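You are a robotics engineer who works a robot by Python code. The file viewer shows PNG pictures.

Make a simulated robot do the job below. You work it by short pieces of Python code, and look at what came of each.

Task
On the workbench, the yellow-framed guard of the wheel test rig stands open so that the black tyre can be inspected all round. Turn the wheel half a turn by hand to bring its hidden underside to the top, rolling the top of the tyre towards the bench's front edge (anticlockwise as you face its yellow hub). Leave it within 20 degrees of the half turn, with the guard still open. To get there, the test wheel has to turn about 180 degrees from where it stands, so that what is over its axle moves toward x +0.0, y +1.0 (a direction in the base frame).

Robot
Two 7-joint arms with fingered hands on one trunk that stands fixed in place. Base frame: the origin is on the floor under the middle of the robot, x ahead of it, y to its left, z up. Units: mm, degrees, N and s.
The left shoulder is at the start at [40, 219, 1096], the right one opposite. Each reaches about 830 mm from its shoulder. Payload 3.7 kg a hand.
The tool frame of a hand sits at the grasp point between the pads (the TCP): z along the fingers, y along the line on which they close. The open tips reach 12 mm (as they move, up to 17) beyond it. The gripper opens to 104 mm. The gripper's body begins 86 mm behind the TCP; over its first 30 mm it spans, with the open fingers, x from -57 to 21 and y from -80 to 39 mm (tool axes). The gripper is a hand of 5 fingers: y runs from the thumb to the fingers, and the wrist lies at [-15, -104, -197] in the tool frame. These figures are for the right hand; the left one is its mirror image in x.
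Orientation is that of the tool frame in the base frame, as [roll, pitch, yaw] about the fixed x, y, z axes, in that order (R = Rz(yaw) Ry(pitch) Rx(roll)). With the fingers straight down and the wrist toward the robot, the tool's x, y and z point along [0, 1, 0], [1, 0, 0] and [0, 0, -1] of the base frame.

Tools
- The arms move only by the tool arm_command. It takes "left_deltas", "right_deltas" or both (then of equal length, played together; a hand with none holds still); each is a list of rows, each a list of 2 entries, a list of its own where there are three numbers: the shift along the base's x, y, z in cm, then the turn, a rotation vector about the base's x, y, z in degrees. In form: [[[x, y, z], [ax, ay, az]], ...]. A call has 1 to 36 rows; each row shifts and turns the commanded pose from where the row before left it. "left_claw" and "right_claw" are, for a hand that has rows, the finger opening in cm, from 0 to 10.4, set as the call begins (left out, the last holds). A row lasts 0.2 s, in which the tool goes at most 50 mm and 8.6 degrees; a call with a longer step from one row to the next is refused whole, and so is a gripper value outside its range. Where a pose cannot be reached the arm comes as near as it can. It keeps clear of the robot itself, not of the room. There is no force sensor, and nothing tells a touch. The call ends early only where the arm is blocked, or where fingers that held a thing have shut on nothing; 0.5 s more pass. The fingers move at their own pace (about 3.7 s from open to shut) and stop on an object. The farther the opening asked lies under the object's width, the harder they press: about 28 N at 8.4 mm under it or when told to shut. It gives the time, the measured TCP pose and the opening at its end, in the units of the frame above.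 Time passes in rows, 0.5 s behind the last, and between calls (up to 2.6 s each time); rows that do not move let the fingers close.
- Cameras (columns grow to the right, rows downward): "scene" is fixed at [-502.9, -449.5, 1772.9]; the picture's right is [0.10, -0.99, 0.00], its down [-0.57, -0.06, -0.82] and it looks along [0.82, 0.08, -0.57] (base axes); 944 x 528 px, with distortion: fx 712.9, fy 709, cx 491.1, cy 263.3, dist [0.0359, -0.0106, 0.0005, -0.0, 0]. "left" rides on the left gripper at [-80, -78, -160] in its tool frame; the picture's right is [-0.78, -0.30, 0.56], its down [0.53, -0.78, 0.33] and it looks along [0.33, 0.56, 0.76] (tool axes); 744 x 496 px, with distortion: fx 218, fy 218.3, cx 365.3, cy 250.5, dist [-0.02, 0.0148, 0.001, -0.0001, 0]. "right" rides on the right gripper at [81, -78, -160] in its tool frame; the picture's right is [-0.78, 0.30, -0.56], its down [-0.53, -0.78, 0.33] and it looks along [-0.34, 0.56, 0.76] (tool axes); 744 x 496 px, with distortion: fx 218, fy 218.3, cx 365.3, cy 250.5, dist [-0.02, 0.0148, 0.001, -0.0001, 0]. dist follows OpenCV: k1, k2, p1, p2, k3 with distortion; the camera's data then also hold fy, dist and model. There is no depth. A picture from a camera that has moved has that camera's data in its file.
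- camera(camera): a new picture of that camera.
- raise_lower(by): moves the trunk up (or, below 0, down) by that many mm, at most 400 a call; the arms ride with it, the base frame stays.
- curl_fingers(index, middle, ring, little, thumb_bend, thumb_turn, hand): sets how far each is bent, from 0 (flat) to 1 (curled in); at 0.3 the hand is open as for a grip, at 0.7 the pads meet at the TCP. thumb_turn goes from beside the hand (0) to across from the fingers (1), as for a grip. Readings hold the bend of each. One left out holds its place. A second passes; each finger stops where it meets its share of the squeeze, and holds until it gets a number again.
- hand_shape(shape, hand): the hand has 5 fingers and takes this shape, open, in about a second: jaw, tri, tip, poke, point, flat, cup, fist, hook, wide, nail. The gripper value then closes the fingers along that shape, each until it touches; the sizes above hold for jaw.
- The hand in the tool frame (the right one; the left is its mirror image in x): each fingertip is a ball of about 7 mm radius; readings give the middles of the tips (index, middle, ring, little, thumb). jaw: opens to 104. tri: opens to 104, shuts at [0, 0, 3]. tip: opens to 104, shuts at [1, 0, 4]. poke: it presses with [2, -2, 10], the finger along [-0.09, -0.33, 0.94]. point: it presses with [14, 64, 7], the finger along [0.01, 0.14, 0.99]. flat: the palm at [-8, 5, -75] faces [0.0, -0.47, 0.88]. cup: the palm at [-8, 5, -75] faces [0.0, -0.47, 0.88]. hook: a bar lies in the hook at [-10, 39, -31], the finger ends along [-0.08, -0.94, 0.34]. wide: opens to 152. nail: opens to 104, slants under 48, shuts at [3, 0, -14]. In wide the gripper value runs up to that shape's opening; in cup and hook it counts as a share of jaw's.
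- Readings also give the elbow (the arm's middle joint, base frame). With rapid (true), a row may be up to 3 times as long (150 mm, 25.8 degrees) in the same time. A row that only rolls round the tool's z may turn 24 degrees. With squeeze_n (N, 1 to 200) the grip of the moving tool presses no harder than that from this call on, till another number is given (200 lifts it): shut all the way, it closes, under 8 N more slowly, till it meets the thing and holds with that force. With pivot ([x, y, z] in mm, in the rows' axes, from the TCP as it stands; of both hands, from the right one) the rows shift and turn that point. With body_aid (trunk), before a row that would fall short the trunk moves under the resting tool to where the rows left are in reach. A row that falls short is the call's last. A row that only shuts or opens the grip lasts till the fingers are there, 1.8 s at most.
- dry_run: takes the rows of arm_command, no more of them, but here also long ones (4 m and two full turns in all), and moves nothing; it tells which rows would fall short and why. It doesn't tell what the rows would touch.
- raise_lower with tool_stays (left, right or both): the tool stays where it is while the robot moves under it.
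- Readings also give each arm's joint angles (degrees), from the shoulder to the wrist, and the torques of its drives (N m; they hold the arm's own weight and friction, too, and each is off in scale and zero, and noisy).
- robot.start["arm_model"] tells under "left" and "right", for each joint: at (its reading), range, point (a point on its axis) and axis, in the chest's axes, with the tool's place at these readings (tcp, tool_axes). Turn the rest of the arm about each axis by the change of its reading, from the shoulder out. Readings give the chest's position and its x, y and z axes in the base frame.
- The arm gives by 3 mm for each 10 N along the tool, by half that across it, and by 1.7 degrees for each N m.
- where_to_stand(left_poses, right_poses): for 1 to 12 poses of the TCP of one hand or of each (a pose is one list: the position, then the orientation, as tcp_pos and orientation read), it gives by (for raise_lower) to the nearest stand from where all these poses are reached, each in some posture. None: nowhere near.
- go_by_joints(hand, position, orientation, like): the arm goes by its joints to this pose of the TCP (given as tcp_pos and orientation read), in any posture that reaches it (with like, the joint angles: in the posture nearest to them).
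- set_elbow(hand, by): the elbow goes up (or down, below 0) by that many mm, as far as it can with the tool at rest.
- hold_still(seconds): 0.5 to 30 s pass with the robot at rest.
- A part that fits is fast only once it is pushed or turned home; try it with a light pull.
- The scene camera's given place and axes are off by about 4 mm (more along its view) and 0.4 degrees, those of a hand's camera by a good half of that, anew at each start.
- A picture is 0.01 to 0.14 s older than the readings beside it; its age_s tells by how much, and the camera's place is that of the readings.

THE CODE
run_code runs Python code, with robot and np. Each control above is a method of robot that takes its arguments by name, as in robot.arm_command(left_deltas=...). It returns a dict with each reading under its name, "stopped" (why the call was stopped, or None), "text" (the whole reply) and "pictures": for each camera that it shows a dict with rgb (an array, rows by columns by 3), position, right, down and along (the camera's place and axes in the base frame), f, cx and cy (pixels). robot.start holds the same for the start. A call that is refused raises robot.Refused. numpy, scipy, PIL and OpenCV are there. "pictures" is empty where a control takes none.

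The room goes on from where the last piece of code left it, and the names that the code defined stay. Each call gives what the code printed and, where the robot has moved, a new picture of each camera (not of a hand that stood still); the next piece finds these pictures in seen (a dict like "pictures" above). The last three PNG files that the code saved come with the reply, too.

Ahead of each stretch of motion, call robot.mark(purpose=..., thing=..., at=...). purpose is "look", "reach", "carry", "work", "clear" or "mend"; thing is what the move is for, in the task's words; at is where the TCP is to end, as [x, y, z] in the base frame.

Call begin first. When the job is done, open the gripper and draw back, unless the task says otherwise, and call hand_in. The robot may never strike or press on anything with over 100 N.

Request:
begin()

```text
The code runs in /workdir/runs/start0.
time: 0.0
left_tcp_pos: [487.0, -69.7, 1148.9]
left_orientation: [180.0, -0.1, 90.1]
left_width: 103.6
left_shape: jaw
left_bend: [0.3, 0.3, 0.3, 0.3, 0.3, 0.97]
left_fingertips: [[-5.9, 58.0, 2.8], [10.9, 58.9, 4.2], [27.8, 60.4, -0.5], [43.6, 57.4, -18.3], [1.1, -59.2, 2.7]]
left_joint angles: [116.7, 2.9, -76.5, 76.9, 76.9, -100.0, 71.7]
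left_joint torques: [17.98, 2.93, 4.96, -1.0, -0.32, 0.2, -0.09]
left_elbow: [323.4, 215.7, 1242.2]
right_tcp_pos: [268.0, -410.6, 1221.0]
right_orientation: [-179.9, -0.1, 90.0]
right_width: 103.9
right_shape: jaw
right_bend: [0.3, 0.3, 0.3, 0.3, 0.3, 0.97]
right_fingertips: [[6.4, 58.6, 3.9], [-11.8, 58.9, 3.6], [-28.3, 59.0, 0.6], [-42.5, 57.4, -19.5], [0.6, -58.7, 2.2]]
right_joint angles: [38.1, 113.5, 15.5, 105.5, 117.3, -98.5, 20.6]
right_joint torques: [1.72, 7.48, 3.19, -2.51, -0.22, 0.72, 0.09]
right_elbow: [-25.2, -509.3, 1207.9]
trunk travel left (down, up): [-334.0, 138.0]
chest position: [0.5, -3.0, 1096.0]
chest axes: [[1.0, -0.0004, -0.0006], [0.0004, 1.0, 0.0022], [0.0006, -0.0022, 1.0]]
at 0 s; pictures: scene, right, left
```

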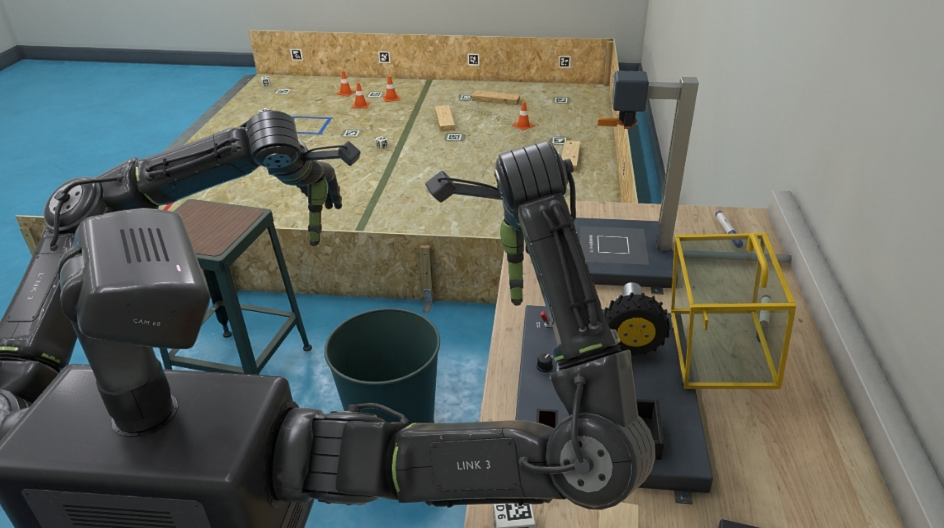

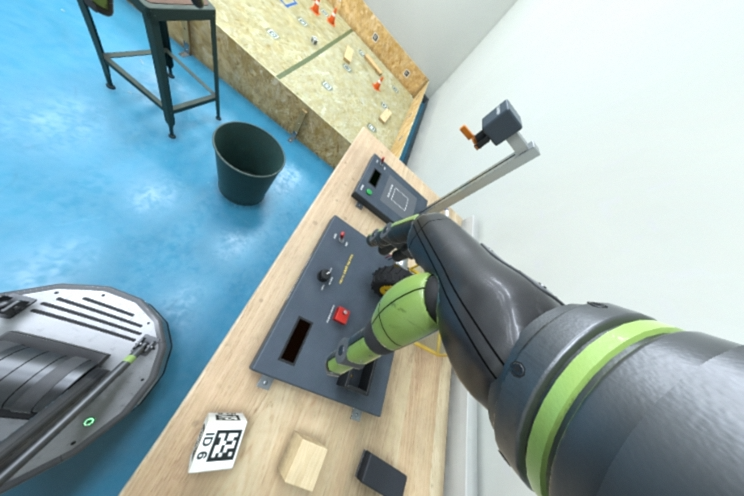

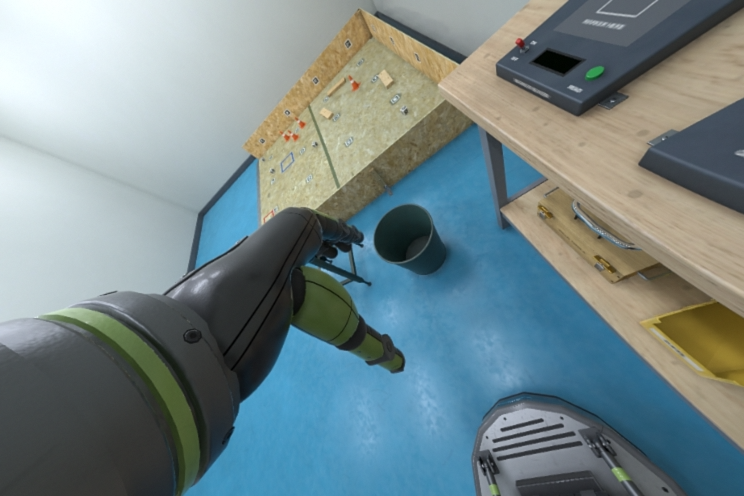

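```python
import cv2, json
from PIL import Image
S=robot.start
print(S.keys())
P=S['pictures']
for k,p in P.items():
    print(k,{a:b for a,b in p.items() if a!='rgb'})
print(S['arm_model'])
def crop(p,box,s,name):
    im=Image.fromarray(p['rgb']).crop(box)
    im=im.resize((im.width*s,im.height*s),Image.BICUBIC); im.save(name)
crop(P['scene'],(570,240,730,400),6,'a.png')
crop(P['right'],(300,200,460,400),5,'b.png')
crop(P['scene'],(480,180,860,528),3,'c.png')
```

```text
dict_keys(['stopped', 'text', 'time', 'left_tcp_pos', 'left_orientation', 'left_width', 'left_shape', 'left_bend', 'left_fingertips', 'left_joint angles', 'left_joint torques', 'left_elbow', 'right_tcp_pos', 'right_orientation', 'right_width', 'right_shape', 'right_bend', 'right_fingertips', 'right_joint angles', 'right_joint torques', 'right_elbow', 'trunk travel left (down, up)', 'chest position', 'chest axes', 'pictures', 'arm_model'])
scene {'position': array([-502.9, -449.5, 1772.9]), 'right': array([ 0.1024, -0.9947,  0.    ]), 'down': array([-0.5679, -0.0585, -0.821 ]), 'along': array([ 0.8167,  0.0841, -0.5709]), 'f': 712.9, 'cx': 491.1, 'cy': 263.3, 'fy': 709.0, 'dist': array([ 0.0359, -0.0106,  0.0005, -0.    ,  0.    ]), 'model': 'radial', 'age_s': 0.133}
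right {'position': array([ 190.8, -331.6, 1380.5]), 'right': array([ 0.2951, -0.7771,  0.5559]), 'down': array([-0.7778, -0.5333, -0.3326]), 'along': array([ 0.5549, -0.3342, -0.7618]), 'f': 218.0, 'cx': 365.3, 'cy': 250.5, 'fy': 218.3, 'dist': array([-0.02  ,  0.0148,  0.001 , -0.0001,  0.    ]), 'model': 'radial', 'age_s': 0.118}
left {'position': array([ 408.8, -150.1, 1307.9]), 'right': array([-0.2972, -0.7755, -0.557 ]), 'down': array([-0.7768,  0.5356, -0.3313]), 'along': array([ 0.5552,  0.3342, -0.7616]), 'f': 218.0, 'cx': 365.3, 'cy': 250.5, 'fy': 218.3, 'dist': array([-0.02  ,  0.0148,  0.001 , -0.0001,  0.    ]), 'model': 'radial', 'age_s': 0.117}
{'left': {'at': [116.67, 2.93, -76.49, 76.93, 76.86, -100.05, 71.69], 'range': [[-66.0, 170.0], [-23.0, 147.0], [-147.0, 147.0], [2.0, 144.0], [-164.0, 164.0], [-115.0, 115.0], [-172.0, 172.0]], 'point': [[39.4, 153.1, 0.3], [39.4, 221.6, 0.1], [124.3, 226.6, 42.8], [321.2, 218.7, 147.1], [352.2, 136.7, 185.6], [380.6, -49.2, 251.0], [413.7, -49.3, 207.1]], 'axis': [[0.0, -1.0, 0.0022], [-0.4494, 0.002, 0.8933], [-0.8922, -0.0522, -0.4487], [0.4476, -0.2353, -0.8627], [-0.1427, 0.9336, -0.3287], [-0.7579, -0.3166, -0.5704], [-0.6019, 0.0022, 0.7986]], 'slides': [False, False, False, False, False, False, False], 'tcp': [485.1, -64.8, 53.8], 'tool_axes': [[-0.0007, 1.0, -0.0033], [1.0, 0.0007, 0.0001], [0.0001, -0.0033, -1.0]]}, 'right': {'at': [38.08, 113.54, 15.54, 105.54, 117.34, -98.48, 20.6], 'range': [[-66.0, 170.0], [-23.0, 147.0], [-147.0, 147.0], [2.0, 144.0], [-164.0, 164.0], [-115.0, 115.0], [-172.0, 172.0]], 'point': [[39.4, -148.2, 0.9], [39.4, -216.7, 1.1], [15.9, -303.9, 31.2], [-26.7, -505.1, 117.2], [32.8, -489.4, 190.6], [162.2, -419.6, 324.9], [195.4, -419.8, 281.0]], 'axis': [[0.0, -1.0, 0.0022], [-0.7868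, -0.0014, -0.6172], [-0.2465, -0.9161, 0.3163], [-0.756, 0.3859, 0.5287], [0.6503, 0.3502, 0.6742], [0.2805, -0.9354, 0.2153], [0.6023, -0.0031, -0.7982]], 'slides': [False, False, False, False, False, False, False], 'tcp': [266.8, -405.4, 127.6], 'tool_axes': [[0.0004, 1.0, -0.0036], [1.0, -0.0004, 0.0007], [0.0007, -0.0036, -1.0]]}}
at 0 s; pictures: a.png, b.png, c.png
```

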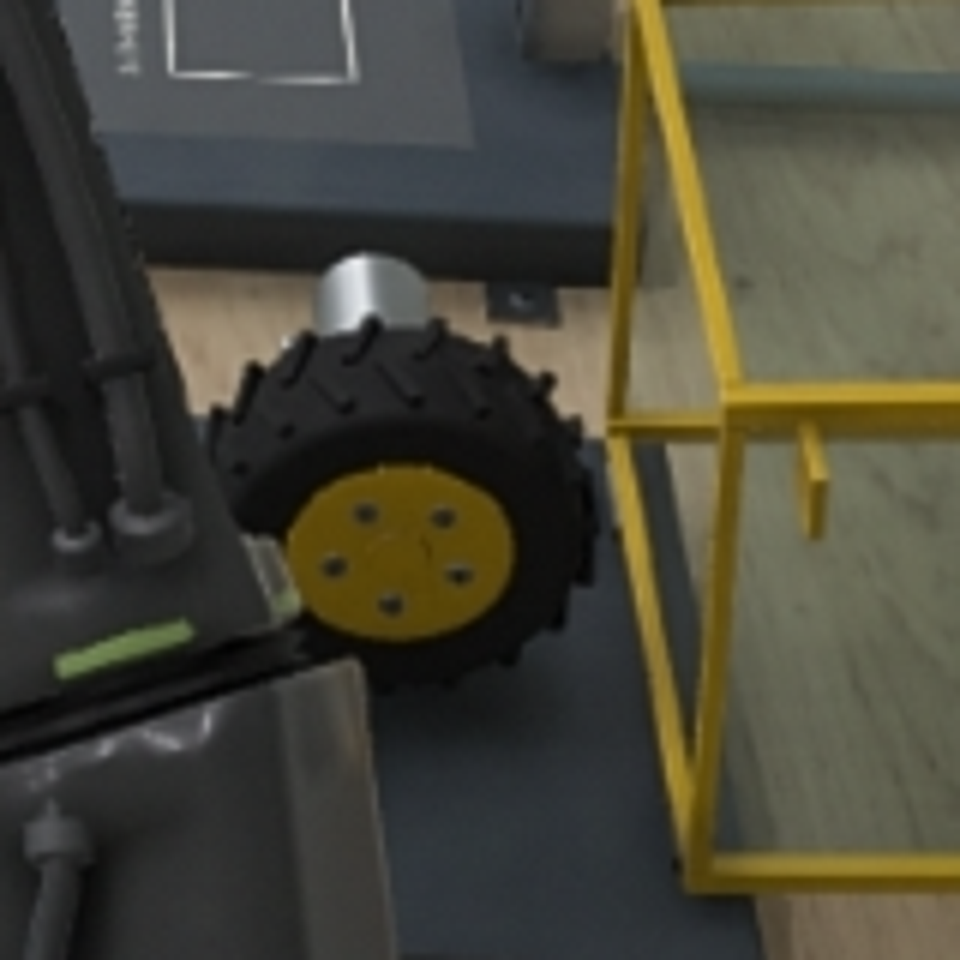

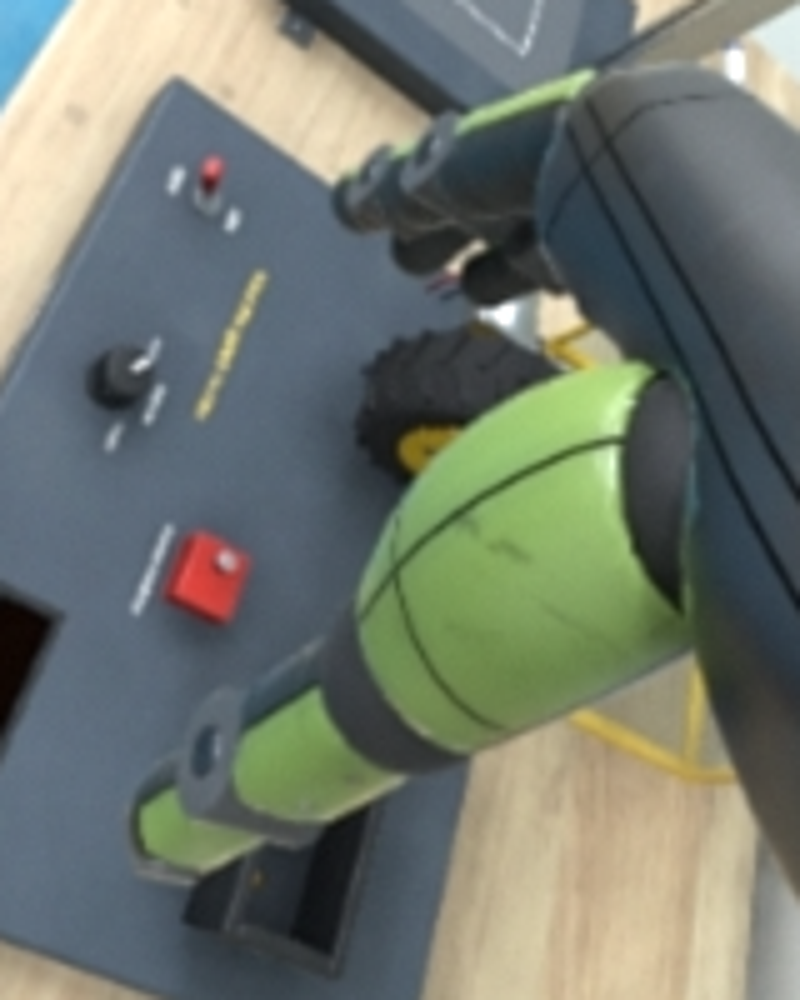

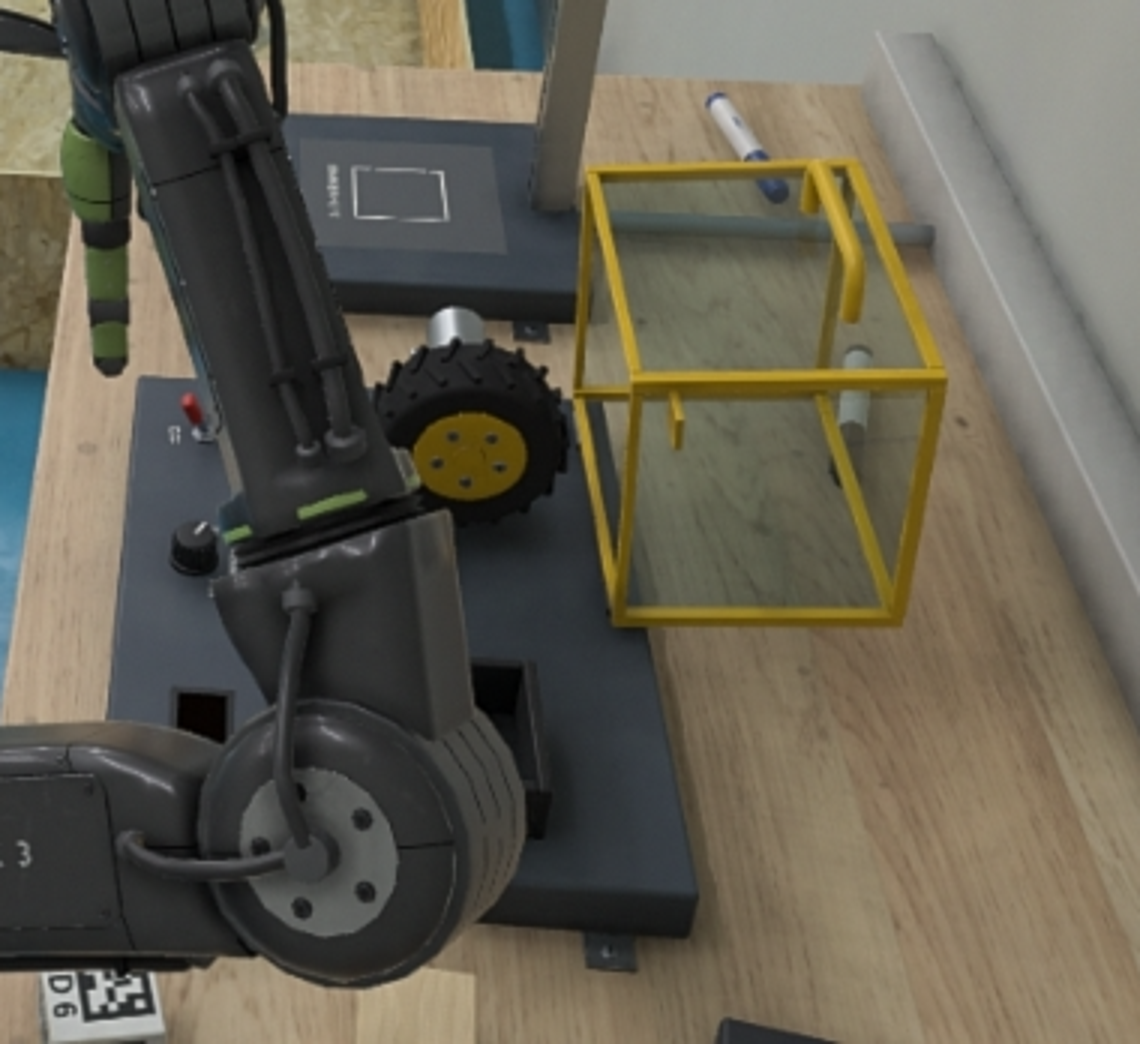

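```python
def K(p): return np.array([[p['f'],0,p['cx']],[0,p.get('fy',p['f']),p['cy']],[0,0,1]])
def RR(p): return np.array([p['right'],p['down'],p['along']])
def ray(p,uv):
    n=cv2.undistortPointsIter(np.array([[uv]],float),K(p),np.array(p['dist'],float),None,None,(cv2.TERM_CRITERIA_COUNT,50,0))[0,0]
    d=RR(p).T@np.array([n[0],n[1],1]); return np.array(p['position'],float),d/np.linalg.norm(d)
def proj(p,X):
    X=np.atleast_2d(np.array(X,float)); c=(X-p['position'])@RR(p).T
    return cv2.projectPoints(c,np.zeros(3),np.zeros(3),K(p),np.array(p['dist'],float))[0][:,0]
def tri(*obs):
    A=np.zeros((3,3));b=np.zeros(3);rs=[]
    for p,uv in obs:
        o,d=ray(p,uv);M=np.eye(3)-np.outer(d,d);A+=M;b+=M@o;rs.append((o,M))
    X=np.linalg.solve(A,b); return X.round(1),[round(float(np.linalg.norm(M@(X-o))),1) for o,M in rs]
def onplane(p,uv,ax,v):
    o,d=ray(p,uv); return (o+d*(v-o[ax])/d[ax]).round(1)
sc,rc,lc=P['scene'],P['right'],P['left']
c=lambda x,y:(480+(x+.5)/3-.5,180+(y+.5)/3-.5)
b=lambda x,y:(300+(x+.5)/5-.5,200+(y+.5)/5-.5)
a=lambda x,y:(570+(x+.5)/6-.5,240+(y+.5)/6-.5)
print('toggle tip',tri((sc,c(189,400)),(rc,b(212,165))))
print('knob',tri((sc,c(195,535)),(rc,b(128,370))))
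print('corner far-left',tri((sc,c(138,378)),(rc,b(175,76))), tri((sc,c(138,378)),(rc,b(175,76)),(lc,(647,150))))
print('corner near-right',tri((sc,c(697,893)),(rc,(381,416))))
print('motor',tri((sc,a(372,275)),(rc,b(515,305))))
crop(P['left'],(480,0,744,260),4,'a.png')
crop(P['right'],(230,120,490,496),3,'b.png')
```

```text
toggle tip (array([ 491.3, -438.4,  975.4]), [1.1, 1.1])
knob (array([ 384.2, -446.7,  965.8]), [1.0, 1.0])
corner far-left (array([ 540.4, -406.6,  951.8]), [0.1, 0.1]) (array([ 558.5, -407.1,  933.9]), [3.1, 4.0, 1.9])
corner near-right (array([ 184.4, -691.5,  942.7]), [1.8, 1.8])
motor (array([ 479.4, -581.6, 1047.3]), [9.6, 9.6])
at 0 s; pictures: a.png, b.png
```

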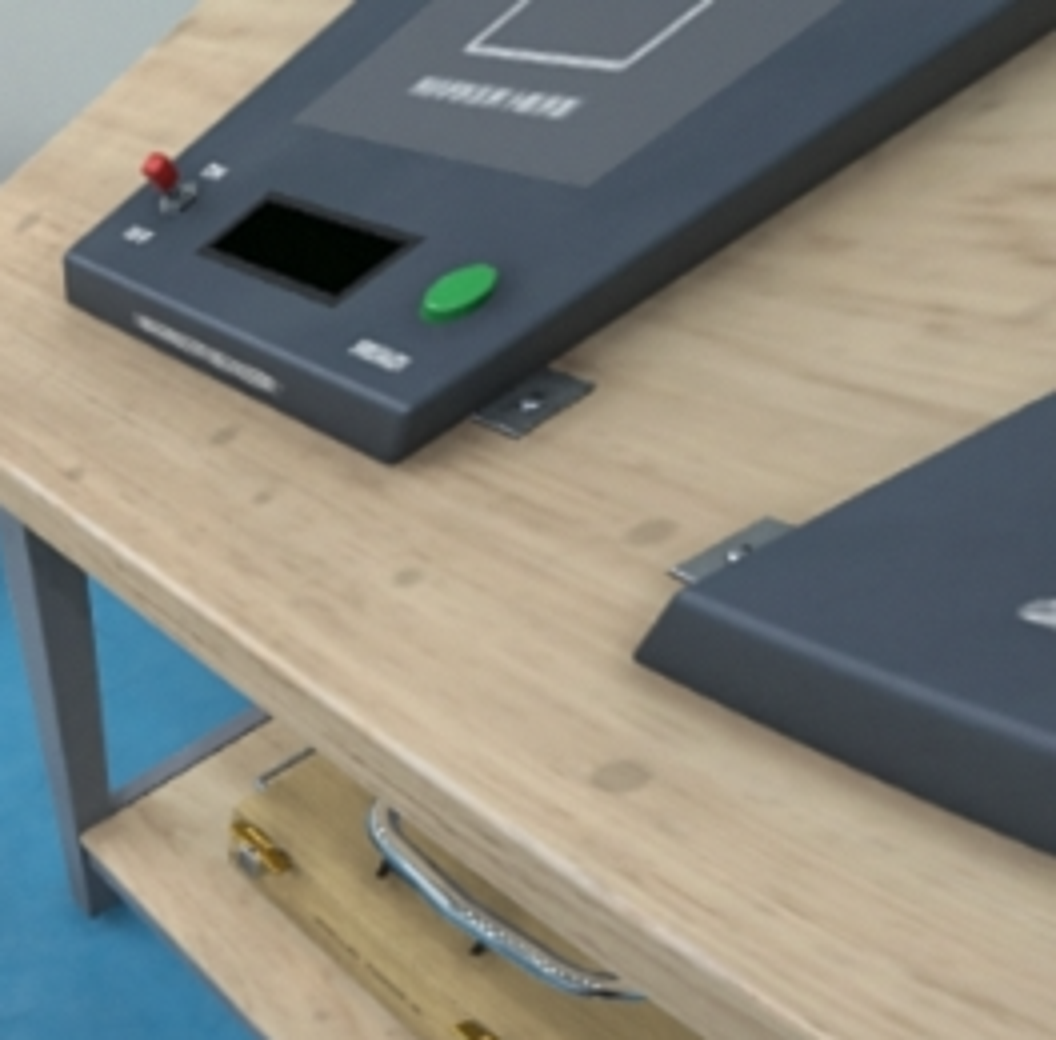

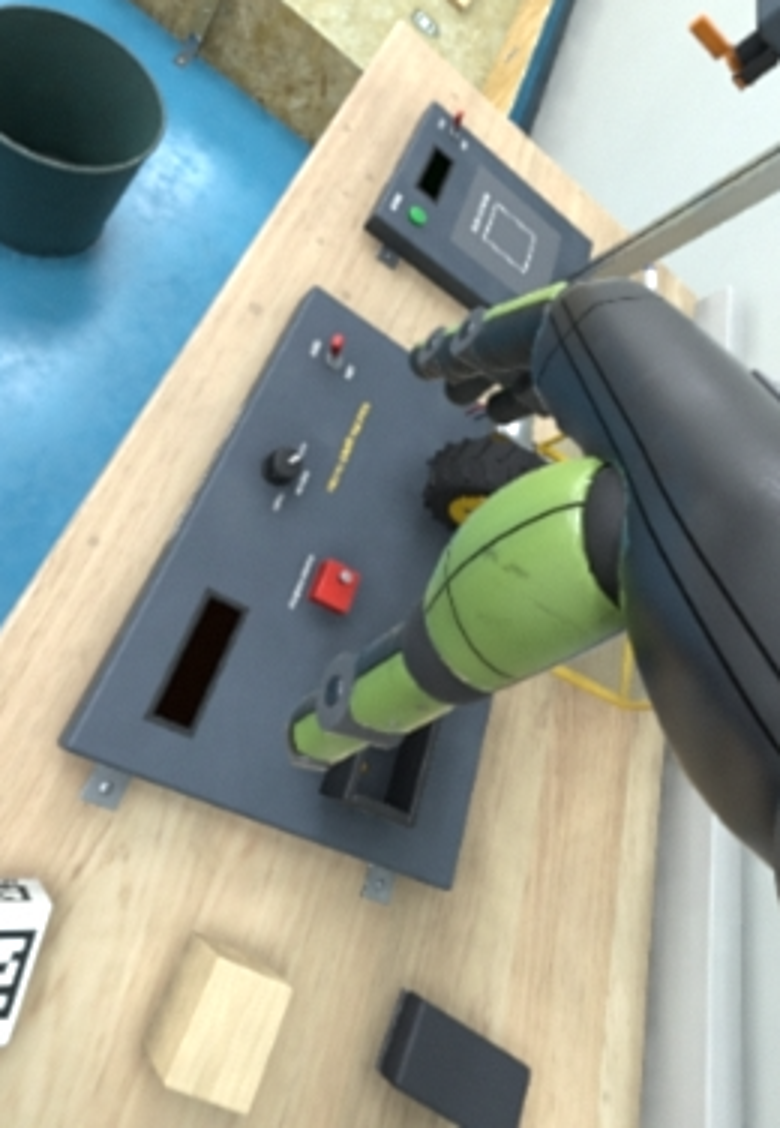

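```python
crop(P['right'],(360,250,420,310),14,'a.png')
for x in (370,380,390,400,410,420,430,440):
    C=onplane(sc,a(400,552),0,x); 
    r=np.linalg.norm(onplane(sc,a(514,548),0,x)-C), np.linalg.norm(onplane(sc,a(405,465),0,x)-C)
    R=np.linalg.norm(onplane(sc,a(596,560),0,x)-C)
    print(x,C,np.round(r,1),round(R,1),proj(rc,[C,C+[0,r[0],0],C+[0,0,r[0]],C+[0,r[0]*.7,r[0]*.7]]).round(1).tolist())
for n,uv in dict(g_near_low=c(612,625),g_far_low=c(577,396),g_near_low_r=c(902,625)).items():
    print(n,onplane(sc,uv,2,950))
```

```text
370 [ 370.  -587.4 1048.4] [28.9 29.2] 49.7 [[398.6, 304.0], [388.0, 297.4], [408.8, 301.8], [398.1, 297.7]]
380 [ 380.  -589.  1040.1] [29.2 29.5] 50.3 [[397.5, 300.6], [387.0, 294.0], [407.4, 298.2], [396.9, 294.2]]
390 [ 390.  -590.5 1031.8] [29.6 29.9] 50.9 [[396.4, 297.2], [386.1, 290.7], [406.1, 294.7], [395.8, 290.8]]
400 [ 400.  -592.1 1023.5] [29.9 30.2] 51.5 [[395.4, 294.1], [385.2, 287.6], [404.9, 291.5], [394.7, 287.6]]
410 [ 410.  -593.7 1015.2] [30.3 30.5] 52.0 [[394.5, 291.1], [384.4, 284.6], [403.8, 288.4], [393.7, 284.5]]
420 [ 420.  -595.3 1006.9] [30.6 30.9] 52.6 [[393.6, 288.3], [383.6, 281.8], [402.7, 285.5], [392.8, 281.7]]
430 [ 430.  -596.9  998.6] [30.9 31.2] 53.1 [[392.7, 285.6], [382.9, 279.2], [401.7, 282.7], [391.9, 279.0]]
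440 [ 440.  -598.4  990.3] [31.3 31.5] 53.8 [[391.9, 283.0], [382.1, 276.6], [400.7, 280.1], [391.0, 276.3]]
g_near_low [ 354.6 -672.7  950. ]
g_far_low [ 552.7 -674.9  950. ]
g_near_low_r [ 371.3 -826.2  950. ]
at 0 s; pictures: a.png
```

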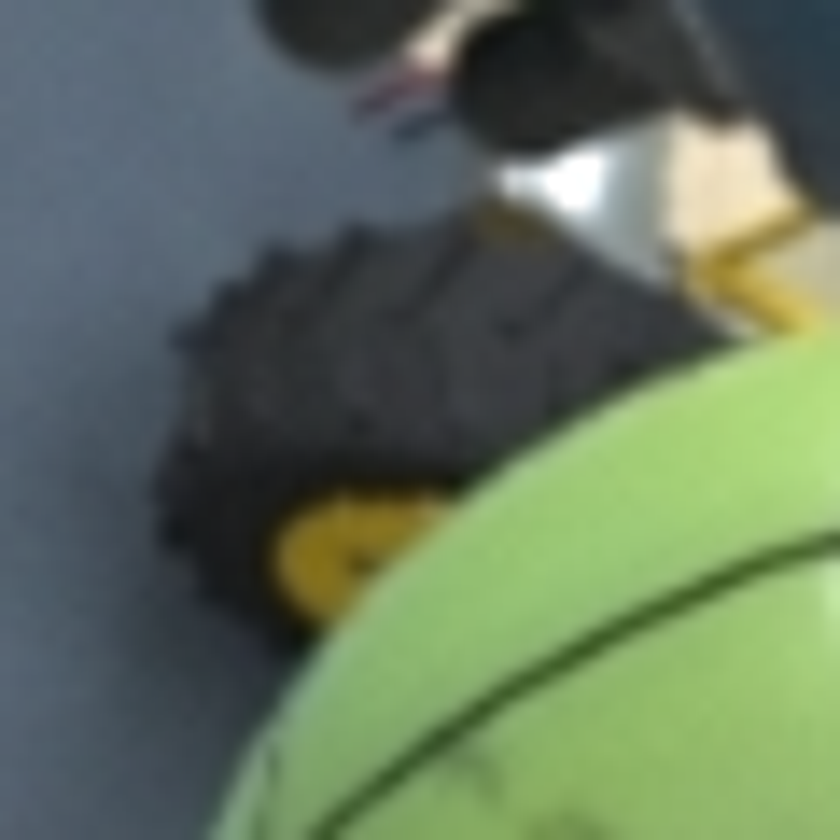

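```python
from scipy.optimize import least_squares
z=lambda x,y:(360+(x+.5)/14-.5,250+(y+.5)/14-.5)
hs=[a(*q) for q in [(287,550),(514,550),(405,464),(395,642),(320,491),(483,490),(478,614),(317,614)]]
hr=[z(*q) for q in [(272,560),(290,515),(340,493),(400,492),(445,500),(290,600),(320,622)]]
def circ(C,r,n=200):
    t=np.linspace(0,2*np.pi,n); return np.array(C)+r*np.c_[0*t,np.cos(t),np.sin(t)]
def res(v):
    out=[]
    for p,pts in((sc,hs),(rc,hr)):
        uv=proj(p,circ(v[:3],v[3],3000))
        out+=[np.min(np.linalg.norm(uv-q,axis=1)) for q in pts]
    return out
s=least_squares(res,[415,-594,1010,30]);print(s.x,np.round(s.fun,2))
def over(p,box,s,curves,name):
    im=Image.fromarray(p['rgb']).crop(box); im=np.array(im.resize((im.width*s,im.height*s),Image.BICUBIC))
    for X,col in curves:
        uv=(proj(p,X)-box[:2]+.5)*s-.5
        cv2.polylines(im,[uv.round().astype(np.int32)],False,col,1,cv2.LINE_AA)
    Image.fromarray(im).save(name)
H=s.x[:3]
cv=[(circ(H,s.x[3]),(255,0,0)),(circ(H+[4,0,0],52),(0,255,0)),(circ(H+[44,0,0],52),(0,255,255))]
over(sc,(590,270,700,380),8,cv,'a.png');over(rc,(360,250,420,310),14,cv,'b.png')
```

```text
[ 406.32641625 -592.30176704 1016.44378227   31.47327821] [1.41 0.16 0.49 0.39 0.25 0.45 0.62 1.2  1.41 0.93 0.49 0.06 0.29 1.46
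 1.01]
at 0 s; pictures: a.png, b.png
```

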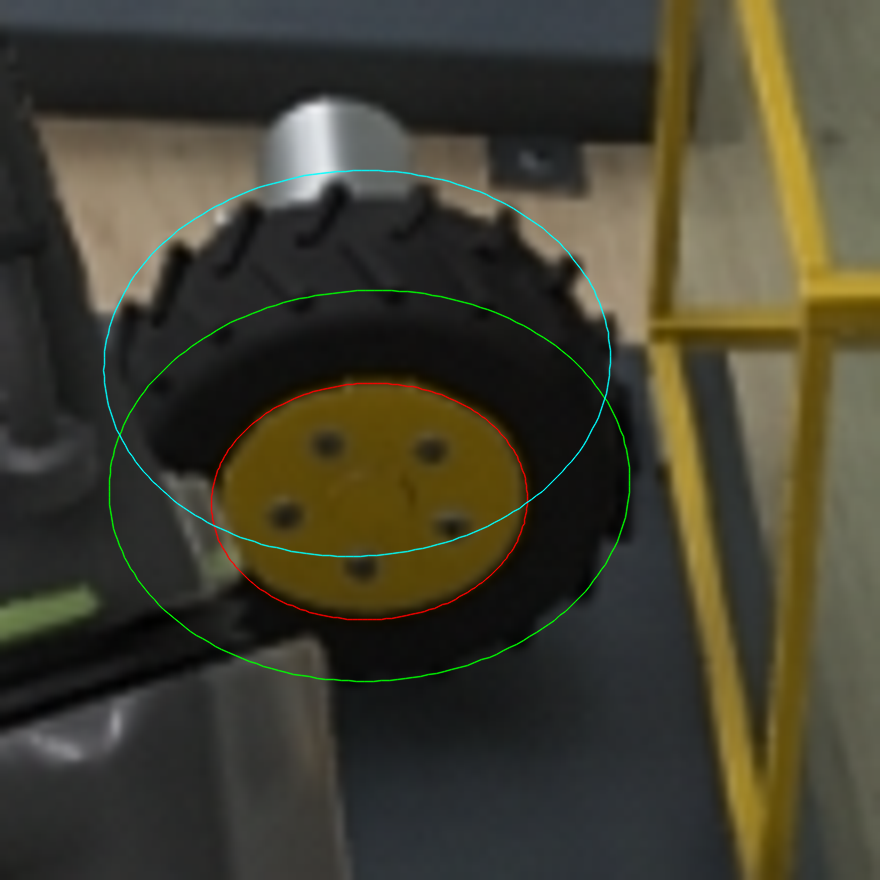

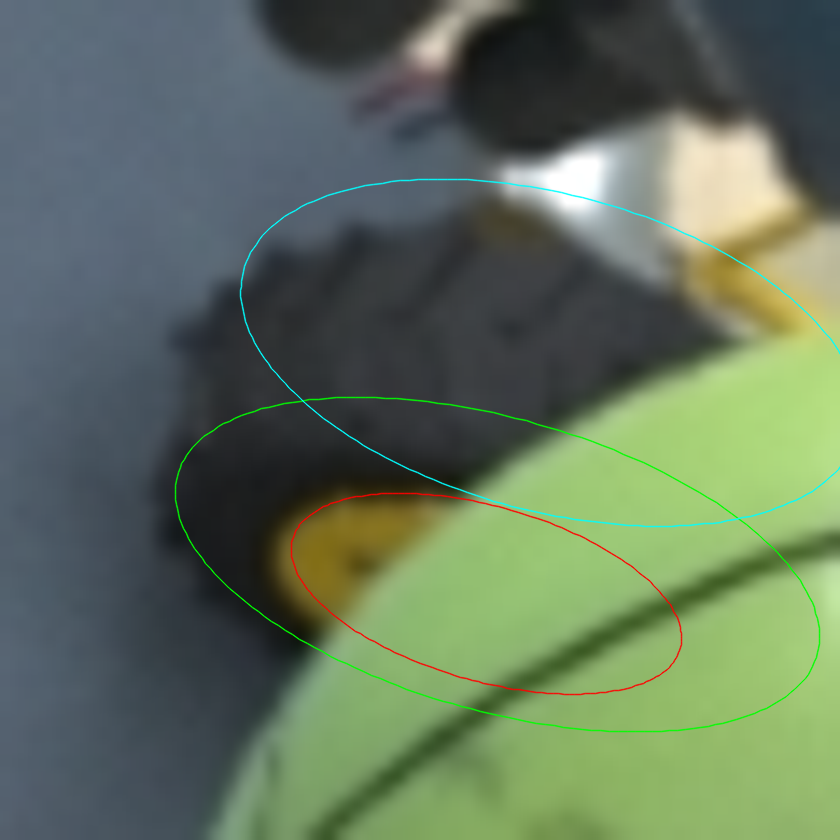

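```python
from scipy.spatial.transform import Rotation as Rot
for x in (350,360,370): print('guard near top',onplane(sc,c(629,372),0,x),onplane(sc,c(612,625),0,x))
for x in (540,553,560): print('guard far top',onplane(sc,c(586,167),0,x),onplane(sc,c(574,396),0,x))
print('red box',onplane(rc,b(210,575),2,965),'bench edge',onplane(sc,c(55,370),2,915),onplane(sc,c(0,715),2,915))
print('post',onplane(sc,c(553,208),2,945))
def Rm(o): return Rot.from_euler('xyz',o,degrees=True)
AX=np.array([426,-592,1014.]); TIP=np.array([-2.7,58.8,3.7])
def pose(th,psi,rad):
    R=Rot.from_euler('x',-psi,degrees=True)*Rm([180,0,0])
    t=np.radians(th); tip=AX+rad*np.array([0,np.sin(t),np.cos(t)])
    return tip-R.apply(TIP),R
def rows(p0,R0,poses):
    out=[]
    for p,R in poses:
        out.append([((p-p0)/10).tolist(),(R*R0.inv()).as_rotvec(degrees=True).tolist()]);p0,R0=p,R
    return out
p0=np.array(S['right_tcp_pos']);R0=Rm(S['right_orientation'])
ps=[pose(-20,0,110),pose(-65,0,59),pose(-20,5,59),pose(20,15,59),pose(60,28,59),pose(100,40,59)]
for p,R in ps: print(p.round(),R.as_euler('xyz',degrees=True).round(),'cam',(p+R.apply([81,-78,-160])).round(),'wrist',(p+R.apply([-15,-104,-197])).round())
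d=robot.dry_run(right_deltas=rows(p0,R0,ps));print(d)
print(robot.where_to_stand(right_poses=[list(p)+list(R.as_euler('xyz',degrees=True)) for p,R in ps]))
```

```text
guard near top [ 350.  -654.1 1125. ] [ 350.  -671.5  954.4]
guard near top [ 360.  -656.5 1117.4] [ 360.  -674.1  944.8]
guard near top [ 370.  -658.9 1109.8] [ 370.  -676.7  935.2]
guard far top [ 540.  -653.9 1123.9] [ 540.  -670.4  959.8]
guard far top [ 553.  -656.4 1115.8] [ 553.  -673.2  949.6]
guard far top [ 560.  -657.8 1111.4] [ 560.  -674.6  944.2]
red box [ 323.7 -515.1  965. ] bench edge [ 590.1 -350.5  915. ] [ 288.3 -349.6  915. ]
post [ 770.9 -681.7  945. ]
[ 429. -571. 1121.] [180.   0.   0.] cam [ 510. -493. 1281.] wrist [ 414. -467. 1318.]
[ 429. -587. 1043.] [180.   0.   0.] cam [ 510. -509. 1203.] wrist [ 414. -483. 1240.]
[ 429. -553. 1068.] [175.   0.   0.] cam [ 510. -462. 1221.] wrist [ 414. -433. 1255.]
[ 429. -514. 1058.] [165.   0.   0.] cam [ 510. -397. 1192.] wrist [ 414. -363. 1221.]
[ 429. -487. 1019.] [152.   0.   0.] cam [ 510. -343. 1124.] wrist [ 414. -303. 1144.]
[ 429. -486.  969.] [140.   0.   0.] cam [ 510. -324. 1041.] wrist [ 414. -280. 1053.]
{'stopped': None, 'text': 'every row is in reach\nright fingertips at the last pose, as now bent (base frame): [[434.0, -532.0, 1005.0], [417.0, -533.0, 1005.0], [400.0, -530.0, 1008.0], [385.0, -517.0, 1021.0], [428.0, -442.0, 930.0]]', 'every row is in reach': '', 'right fingertips at the last pose, as now bent (base frame)': [[434.0, -532.0, 1005.0], [417.0, -533.0, 1005.0], [400.0, -530.0, 1008.0], [385.0, -517.0, 1021.0], [428.0, -442.0, 930.0]], 'pictures': {}}
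{'stopped': None, 'text': 'by: 0.0', 'by': 0.0, 'pictures': {}}
at 0 s; pictures: scene
```

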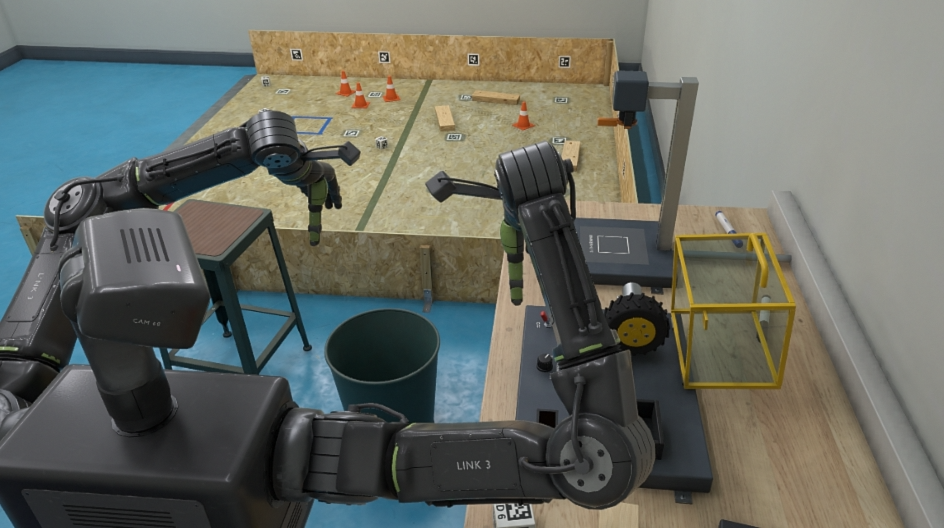

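```python
from scipy.spatial.transform import Slerp
def ease(n,ramp=0.25):
    t=(np.arange(n)+.5)/n; v=np.minimum(1,np.minimum(t,1-t)/ramp); return np.cumsum(v)/v.sum()
def line(p0,R0,p1,R1,n):
    sl=Slerp([0,1],Rot.concatenate([R0,R1]))
    return [(p0+(p1-p0)*s,sl(min(s,1))) for s in ease(n)]
p1,R1=pose(-10,20,92)
rw=rows(p0,R0,line(p0,R0,p1,R1,15))
print(max(np.linalg.norm(r[1]) for r in rw),robot.dry_run(right_deltas=rw)['text'])
robot.mark(purpose='reach',thing='black tyre of the test wheel',at=p1.tolist())
r=robot.arm_command(right_deltas=rw);print(r['text']);cur=(p1,R1);print(p1)
r_hover=r
```

```text
8.14458487915619 every row is in reach
right fingertips at the last pose, as now bent (base frame): [[434.0, -606.0, 1106.0], [417.0, -607.0, 1105.0], [400.0, -606.0, 1109.0], [385.0, -597.0, 1126.0], [428.0, -496.0, 1067.0]]
time: 4.2
left_tcp_pos: [487.4, -69.2, 1148.6]
left_orientation: [180.0, -0.1, 90.1]
left_width: 103.6
left_shape: jaw
left_bend: [0.3, 0.3, 0.3, 0.3, 0.3, 0.97]
left_fingertips: [[-5.9, 58.0, 2.8], [10.9, 58.9, 4.2], [27.8, 60.4, -0.5], [43.6, 57.4, -18.3], [1.1, -59.2, 2.7]]
left_joint angles: [116.7, 2.9, -76.4, 77.0, 76.9, -100.2, 71.7]
left_joint torques: [17.89, 2.55, 5.36, -1.47, -0.35, 0.21, -0.1]
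left_elbow: [323.4, 215.7, 1242.2]
right_tcp_pos: [428.5, -550.7, 1089.5]
right_orientation: [159.9, 0.2, 0.0]
right_width: 103.9
right_shape: jaw
right_bend: [0.3, 0.3, 0.3, 0.3, 0.3, 0.97]
right_fingertips: [[6.4, 58.6, 3.9], [-11.8, 58.9, 3.6], [-28.3, 59.0, 0.6], [-42.5, 57.4, -19.5], [0.6, -58.7, 2.2]]
right_joint angles: [-18.8, 135.4, 11.8, 97.9, 77.3, -93.3, 110.9]
right_joint torques: [9.37, 8.4, 3.73, -3.51, -0.88, -0.39, 0.1]
right_elbow: [131.1, -438.2, 1307.4]
right joints allow a turn about the tool's z of: [70.0, -190.0]
trunk travel left (down, up): [-334.0, 138.0]
chest position: [1.9, -2.3, 1095.1]
chest axes: [[1.0, 0.0, -0.0015], [0.0, 1.0, 0.002], [0.0015, -0.002, 1.0]]
[ 428.7        -551.45623171 1087.96839155]
at 4 s; pictures: scene, right
```

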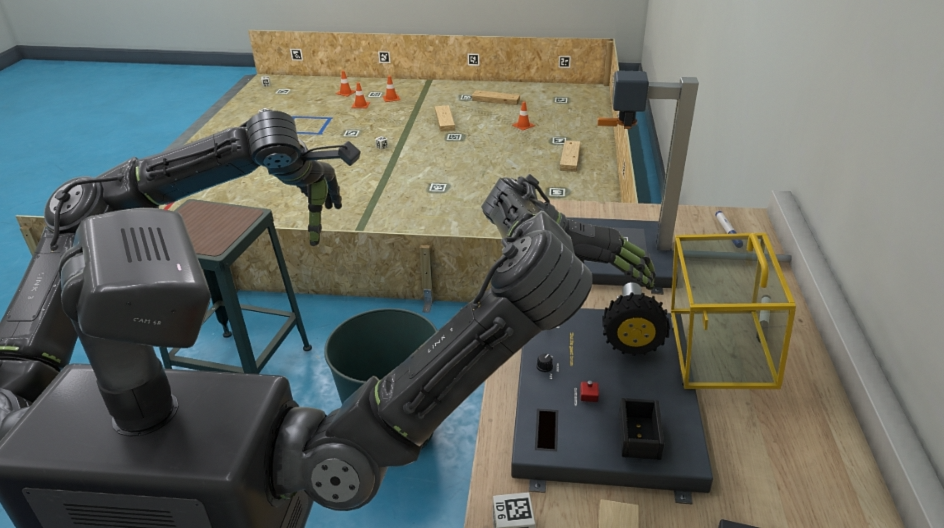

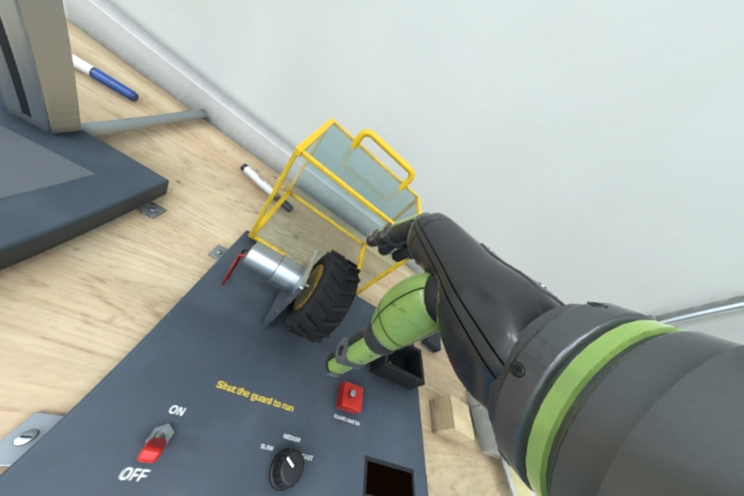

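```python
sc1,rc1=seen['scene'],seen['right']
print({k:v for k,v in rc1.items() if k!='rgb'})
def tips(r):
    return np.array(r['right_tcp_pos'])+Rm(r['right_orientation']).apply(np.array(r['right_fingertips']))
print(tips(r))
cv=[(circ([408,-592,1014],30.5),(255,0,0)),(circ([408,-592,1014],52),(0,255,0)),(circ([444,-592,1014],52),(0,255,255)),(circ([444,-592,1014],30.5),(255,0,255))]+[(circ(t,7),(255,255,255)) for t in tips(r)]
over(sc1,(580,230,720,370),7,cv,'a.png');over(rc1,(230,210,400,360),7,cv[:4],'b.png');crop(rc1,(230,210,400,360),7,'c.png')
```

```text
{'position': array([ 510.3, -422.1, 1213.2]), 'right': array([-0.7737, -0.0873,  0.6275]), 'down': array([-0.5371,  0.6158, -0.5765]), 'along': array([-0.3361, -0.7831, -0.5233]), 'f': 218.0, 'cx': 365.3, 'cy': 250.5, 'fy': 218.3, 'dist': array([-0.02  ,  0.0148,  0.001 , -0.0001,  0.    ]), 'model': 'radial', 'age_s': 0.115}
[[ 434.95747295 -607.07119598 1105.95354997]
 [ 416.75892712 -607.24982635 1106.40190367]
 [ 400.26898176 -606.31275669 1109.31113077]
 [ 386.13303773 -597.90264603 1127.68652533]
 [ 429.02236834 -496.33121873 1067.25920967]]
at 4 s; pictures: a.png, b.png, c.png
```

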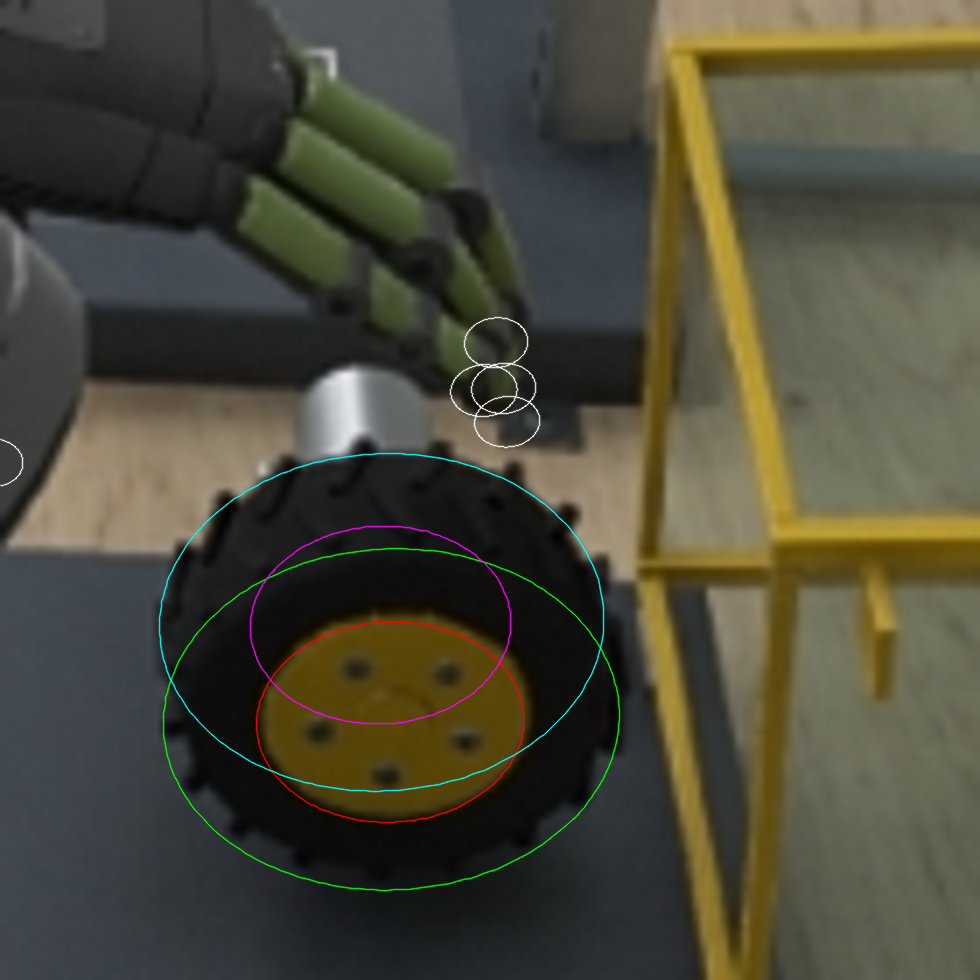

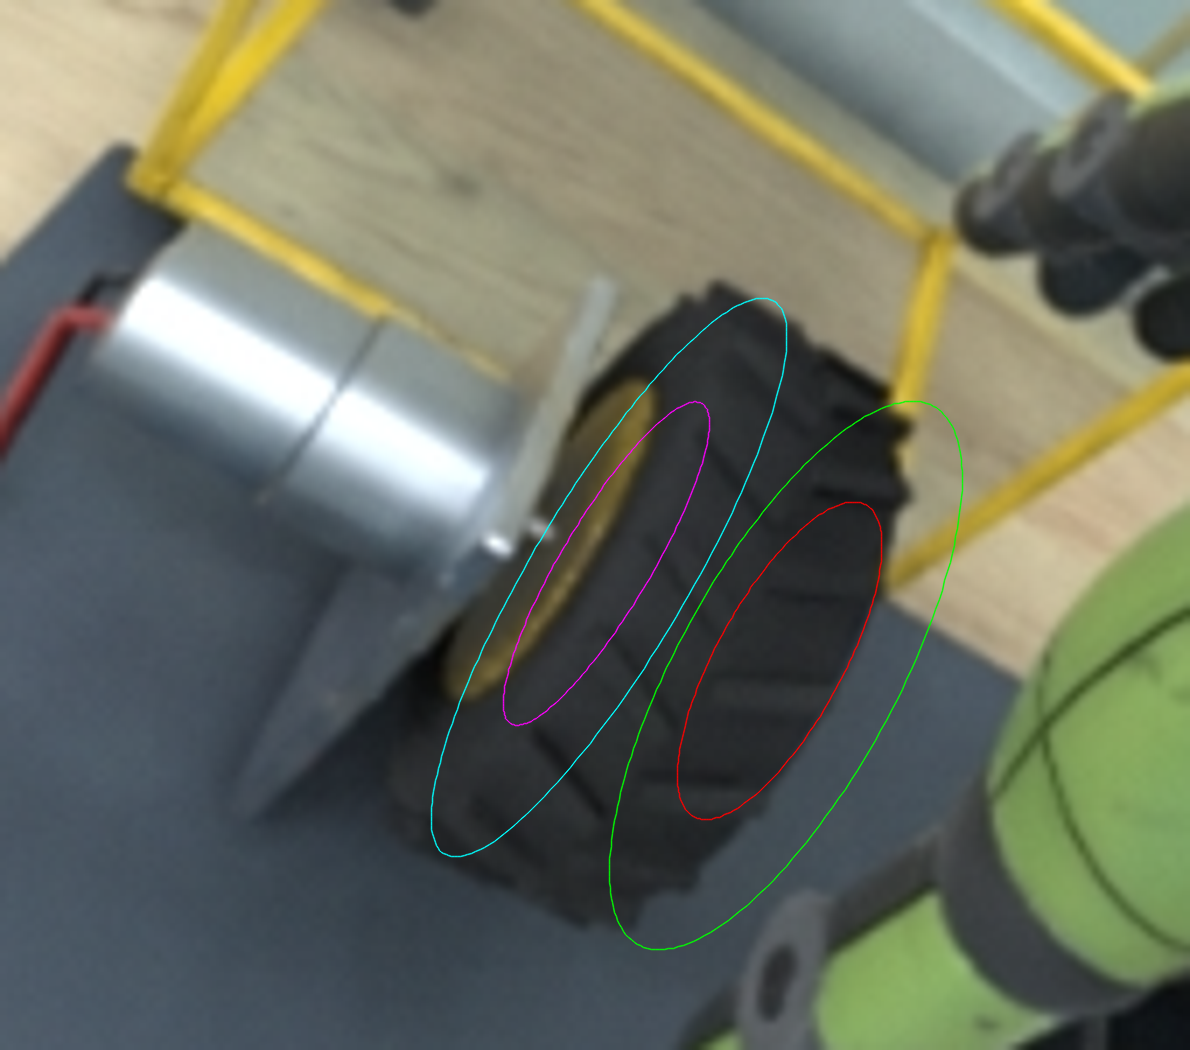

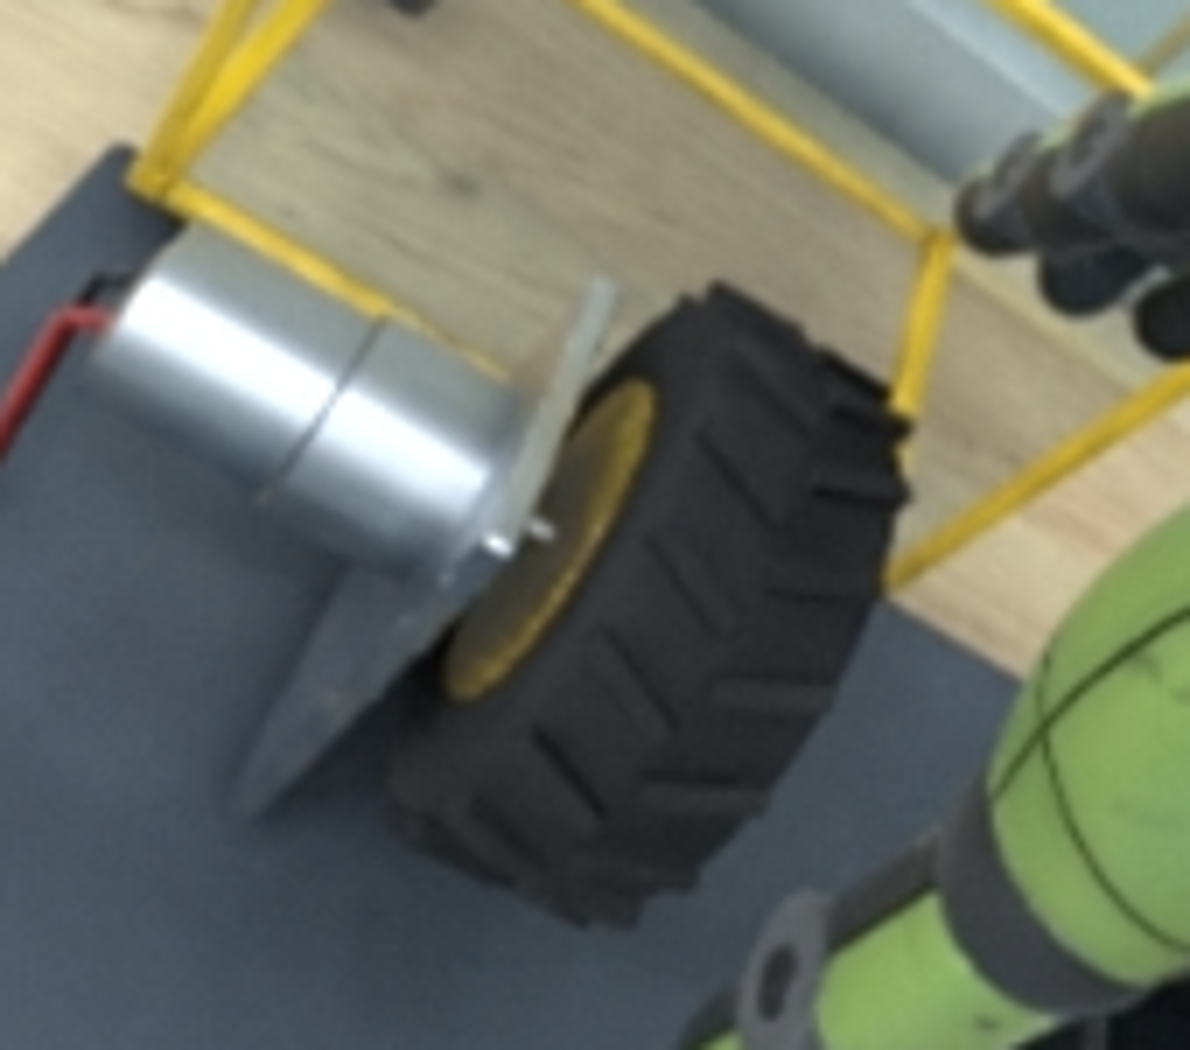

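```python
crop(sc1,(490,220,810,510),4,'a.png');crop(rc1,(110,330,450,496),4,'b.png');crop(rc1,(130,100,450,320),4,'c.png')
```

```text
at 4 s; pictures: a.png, b.png, c.png
```

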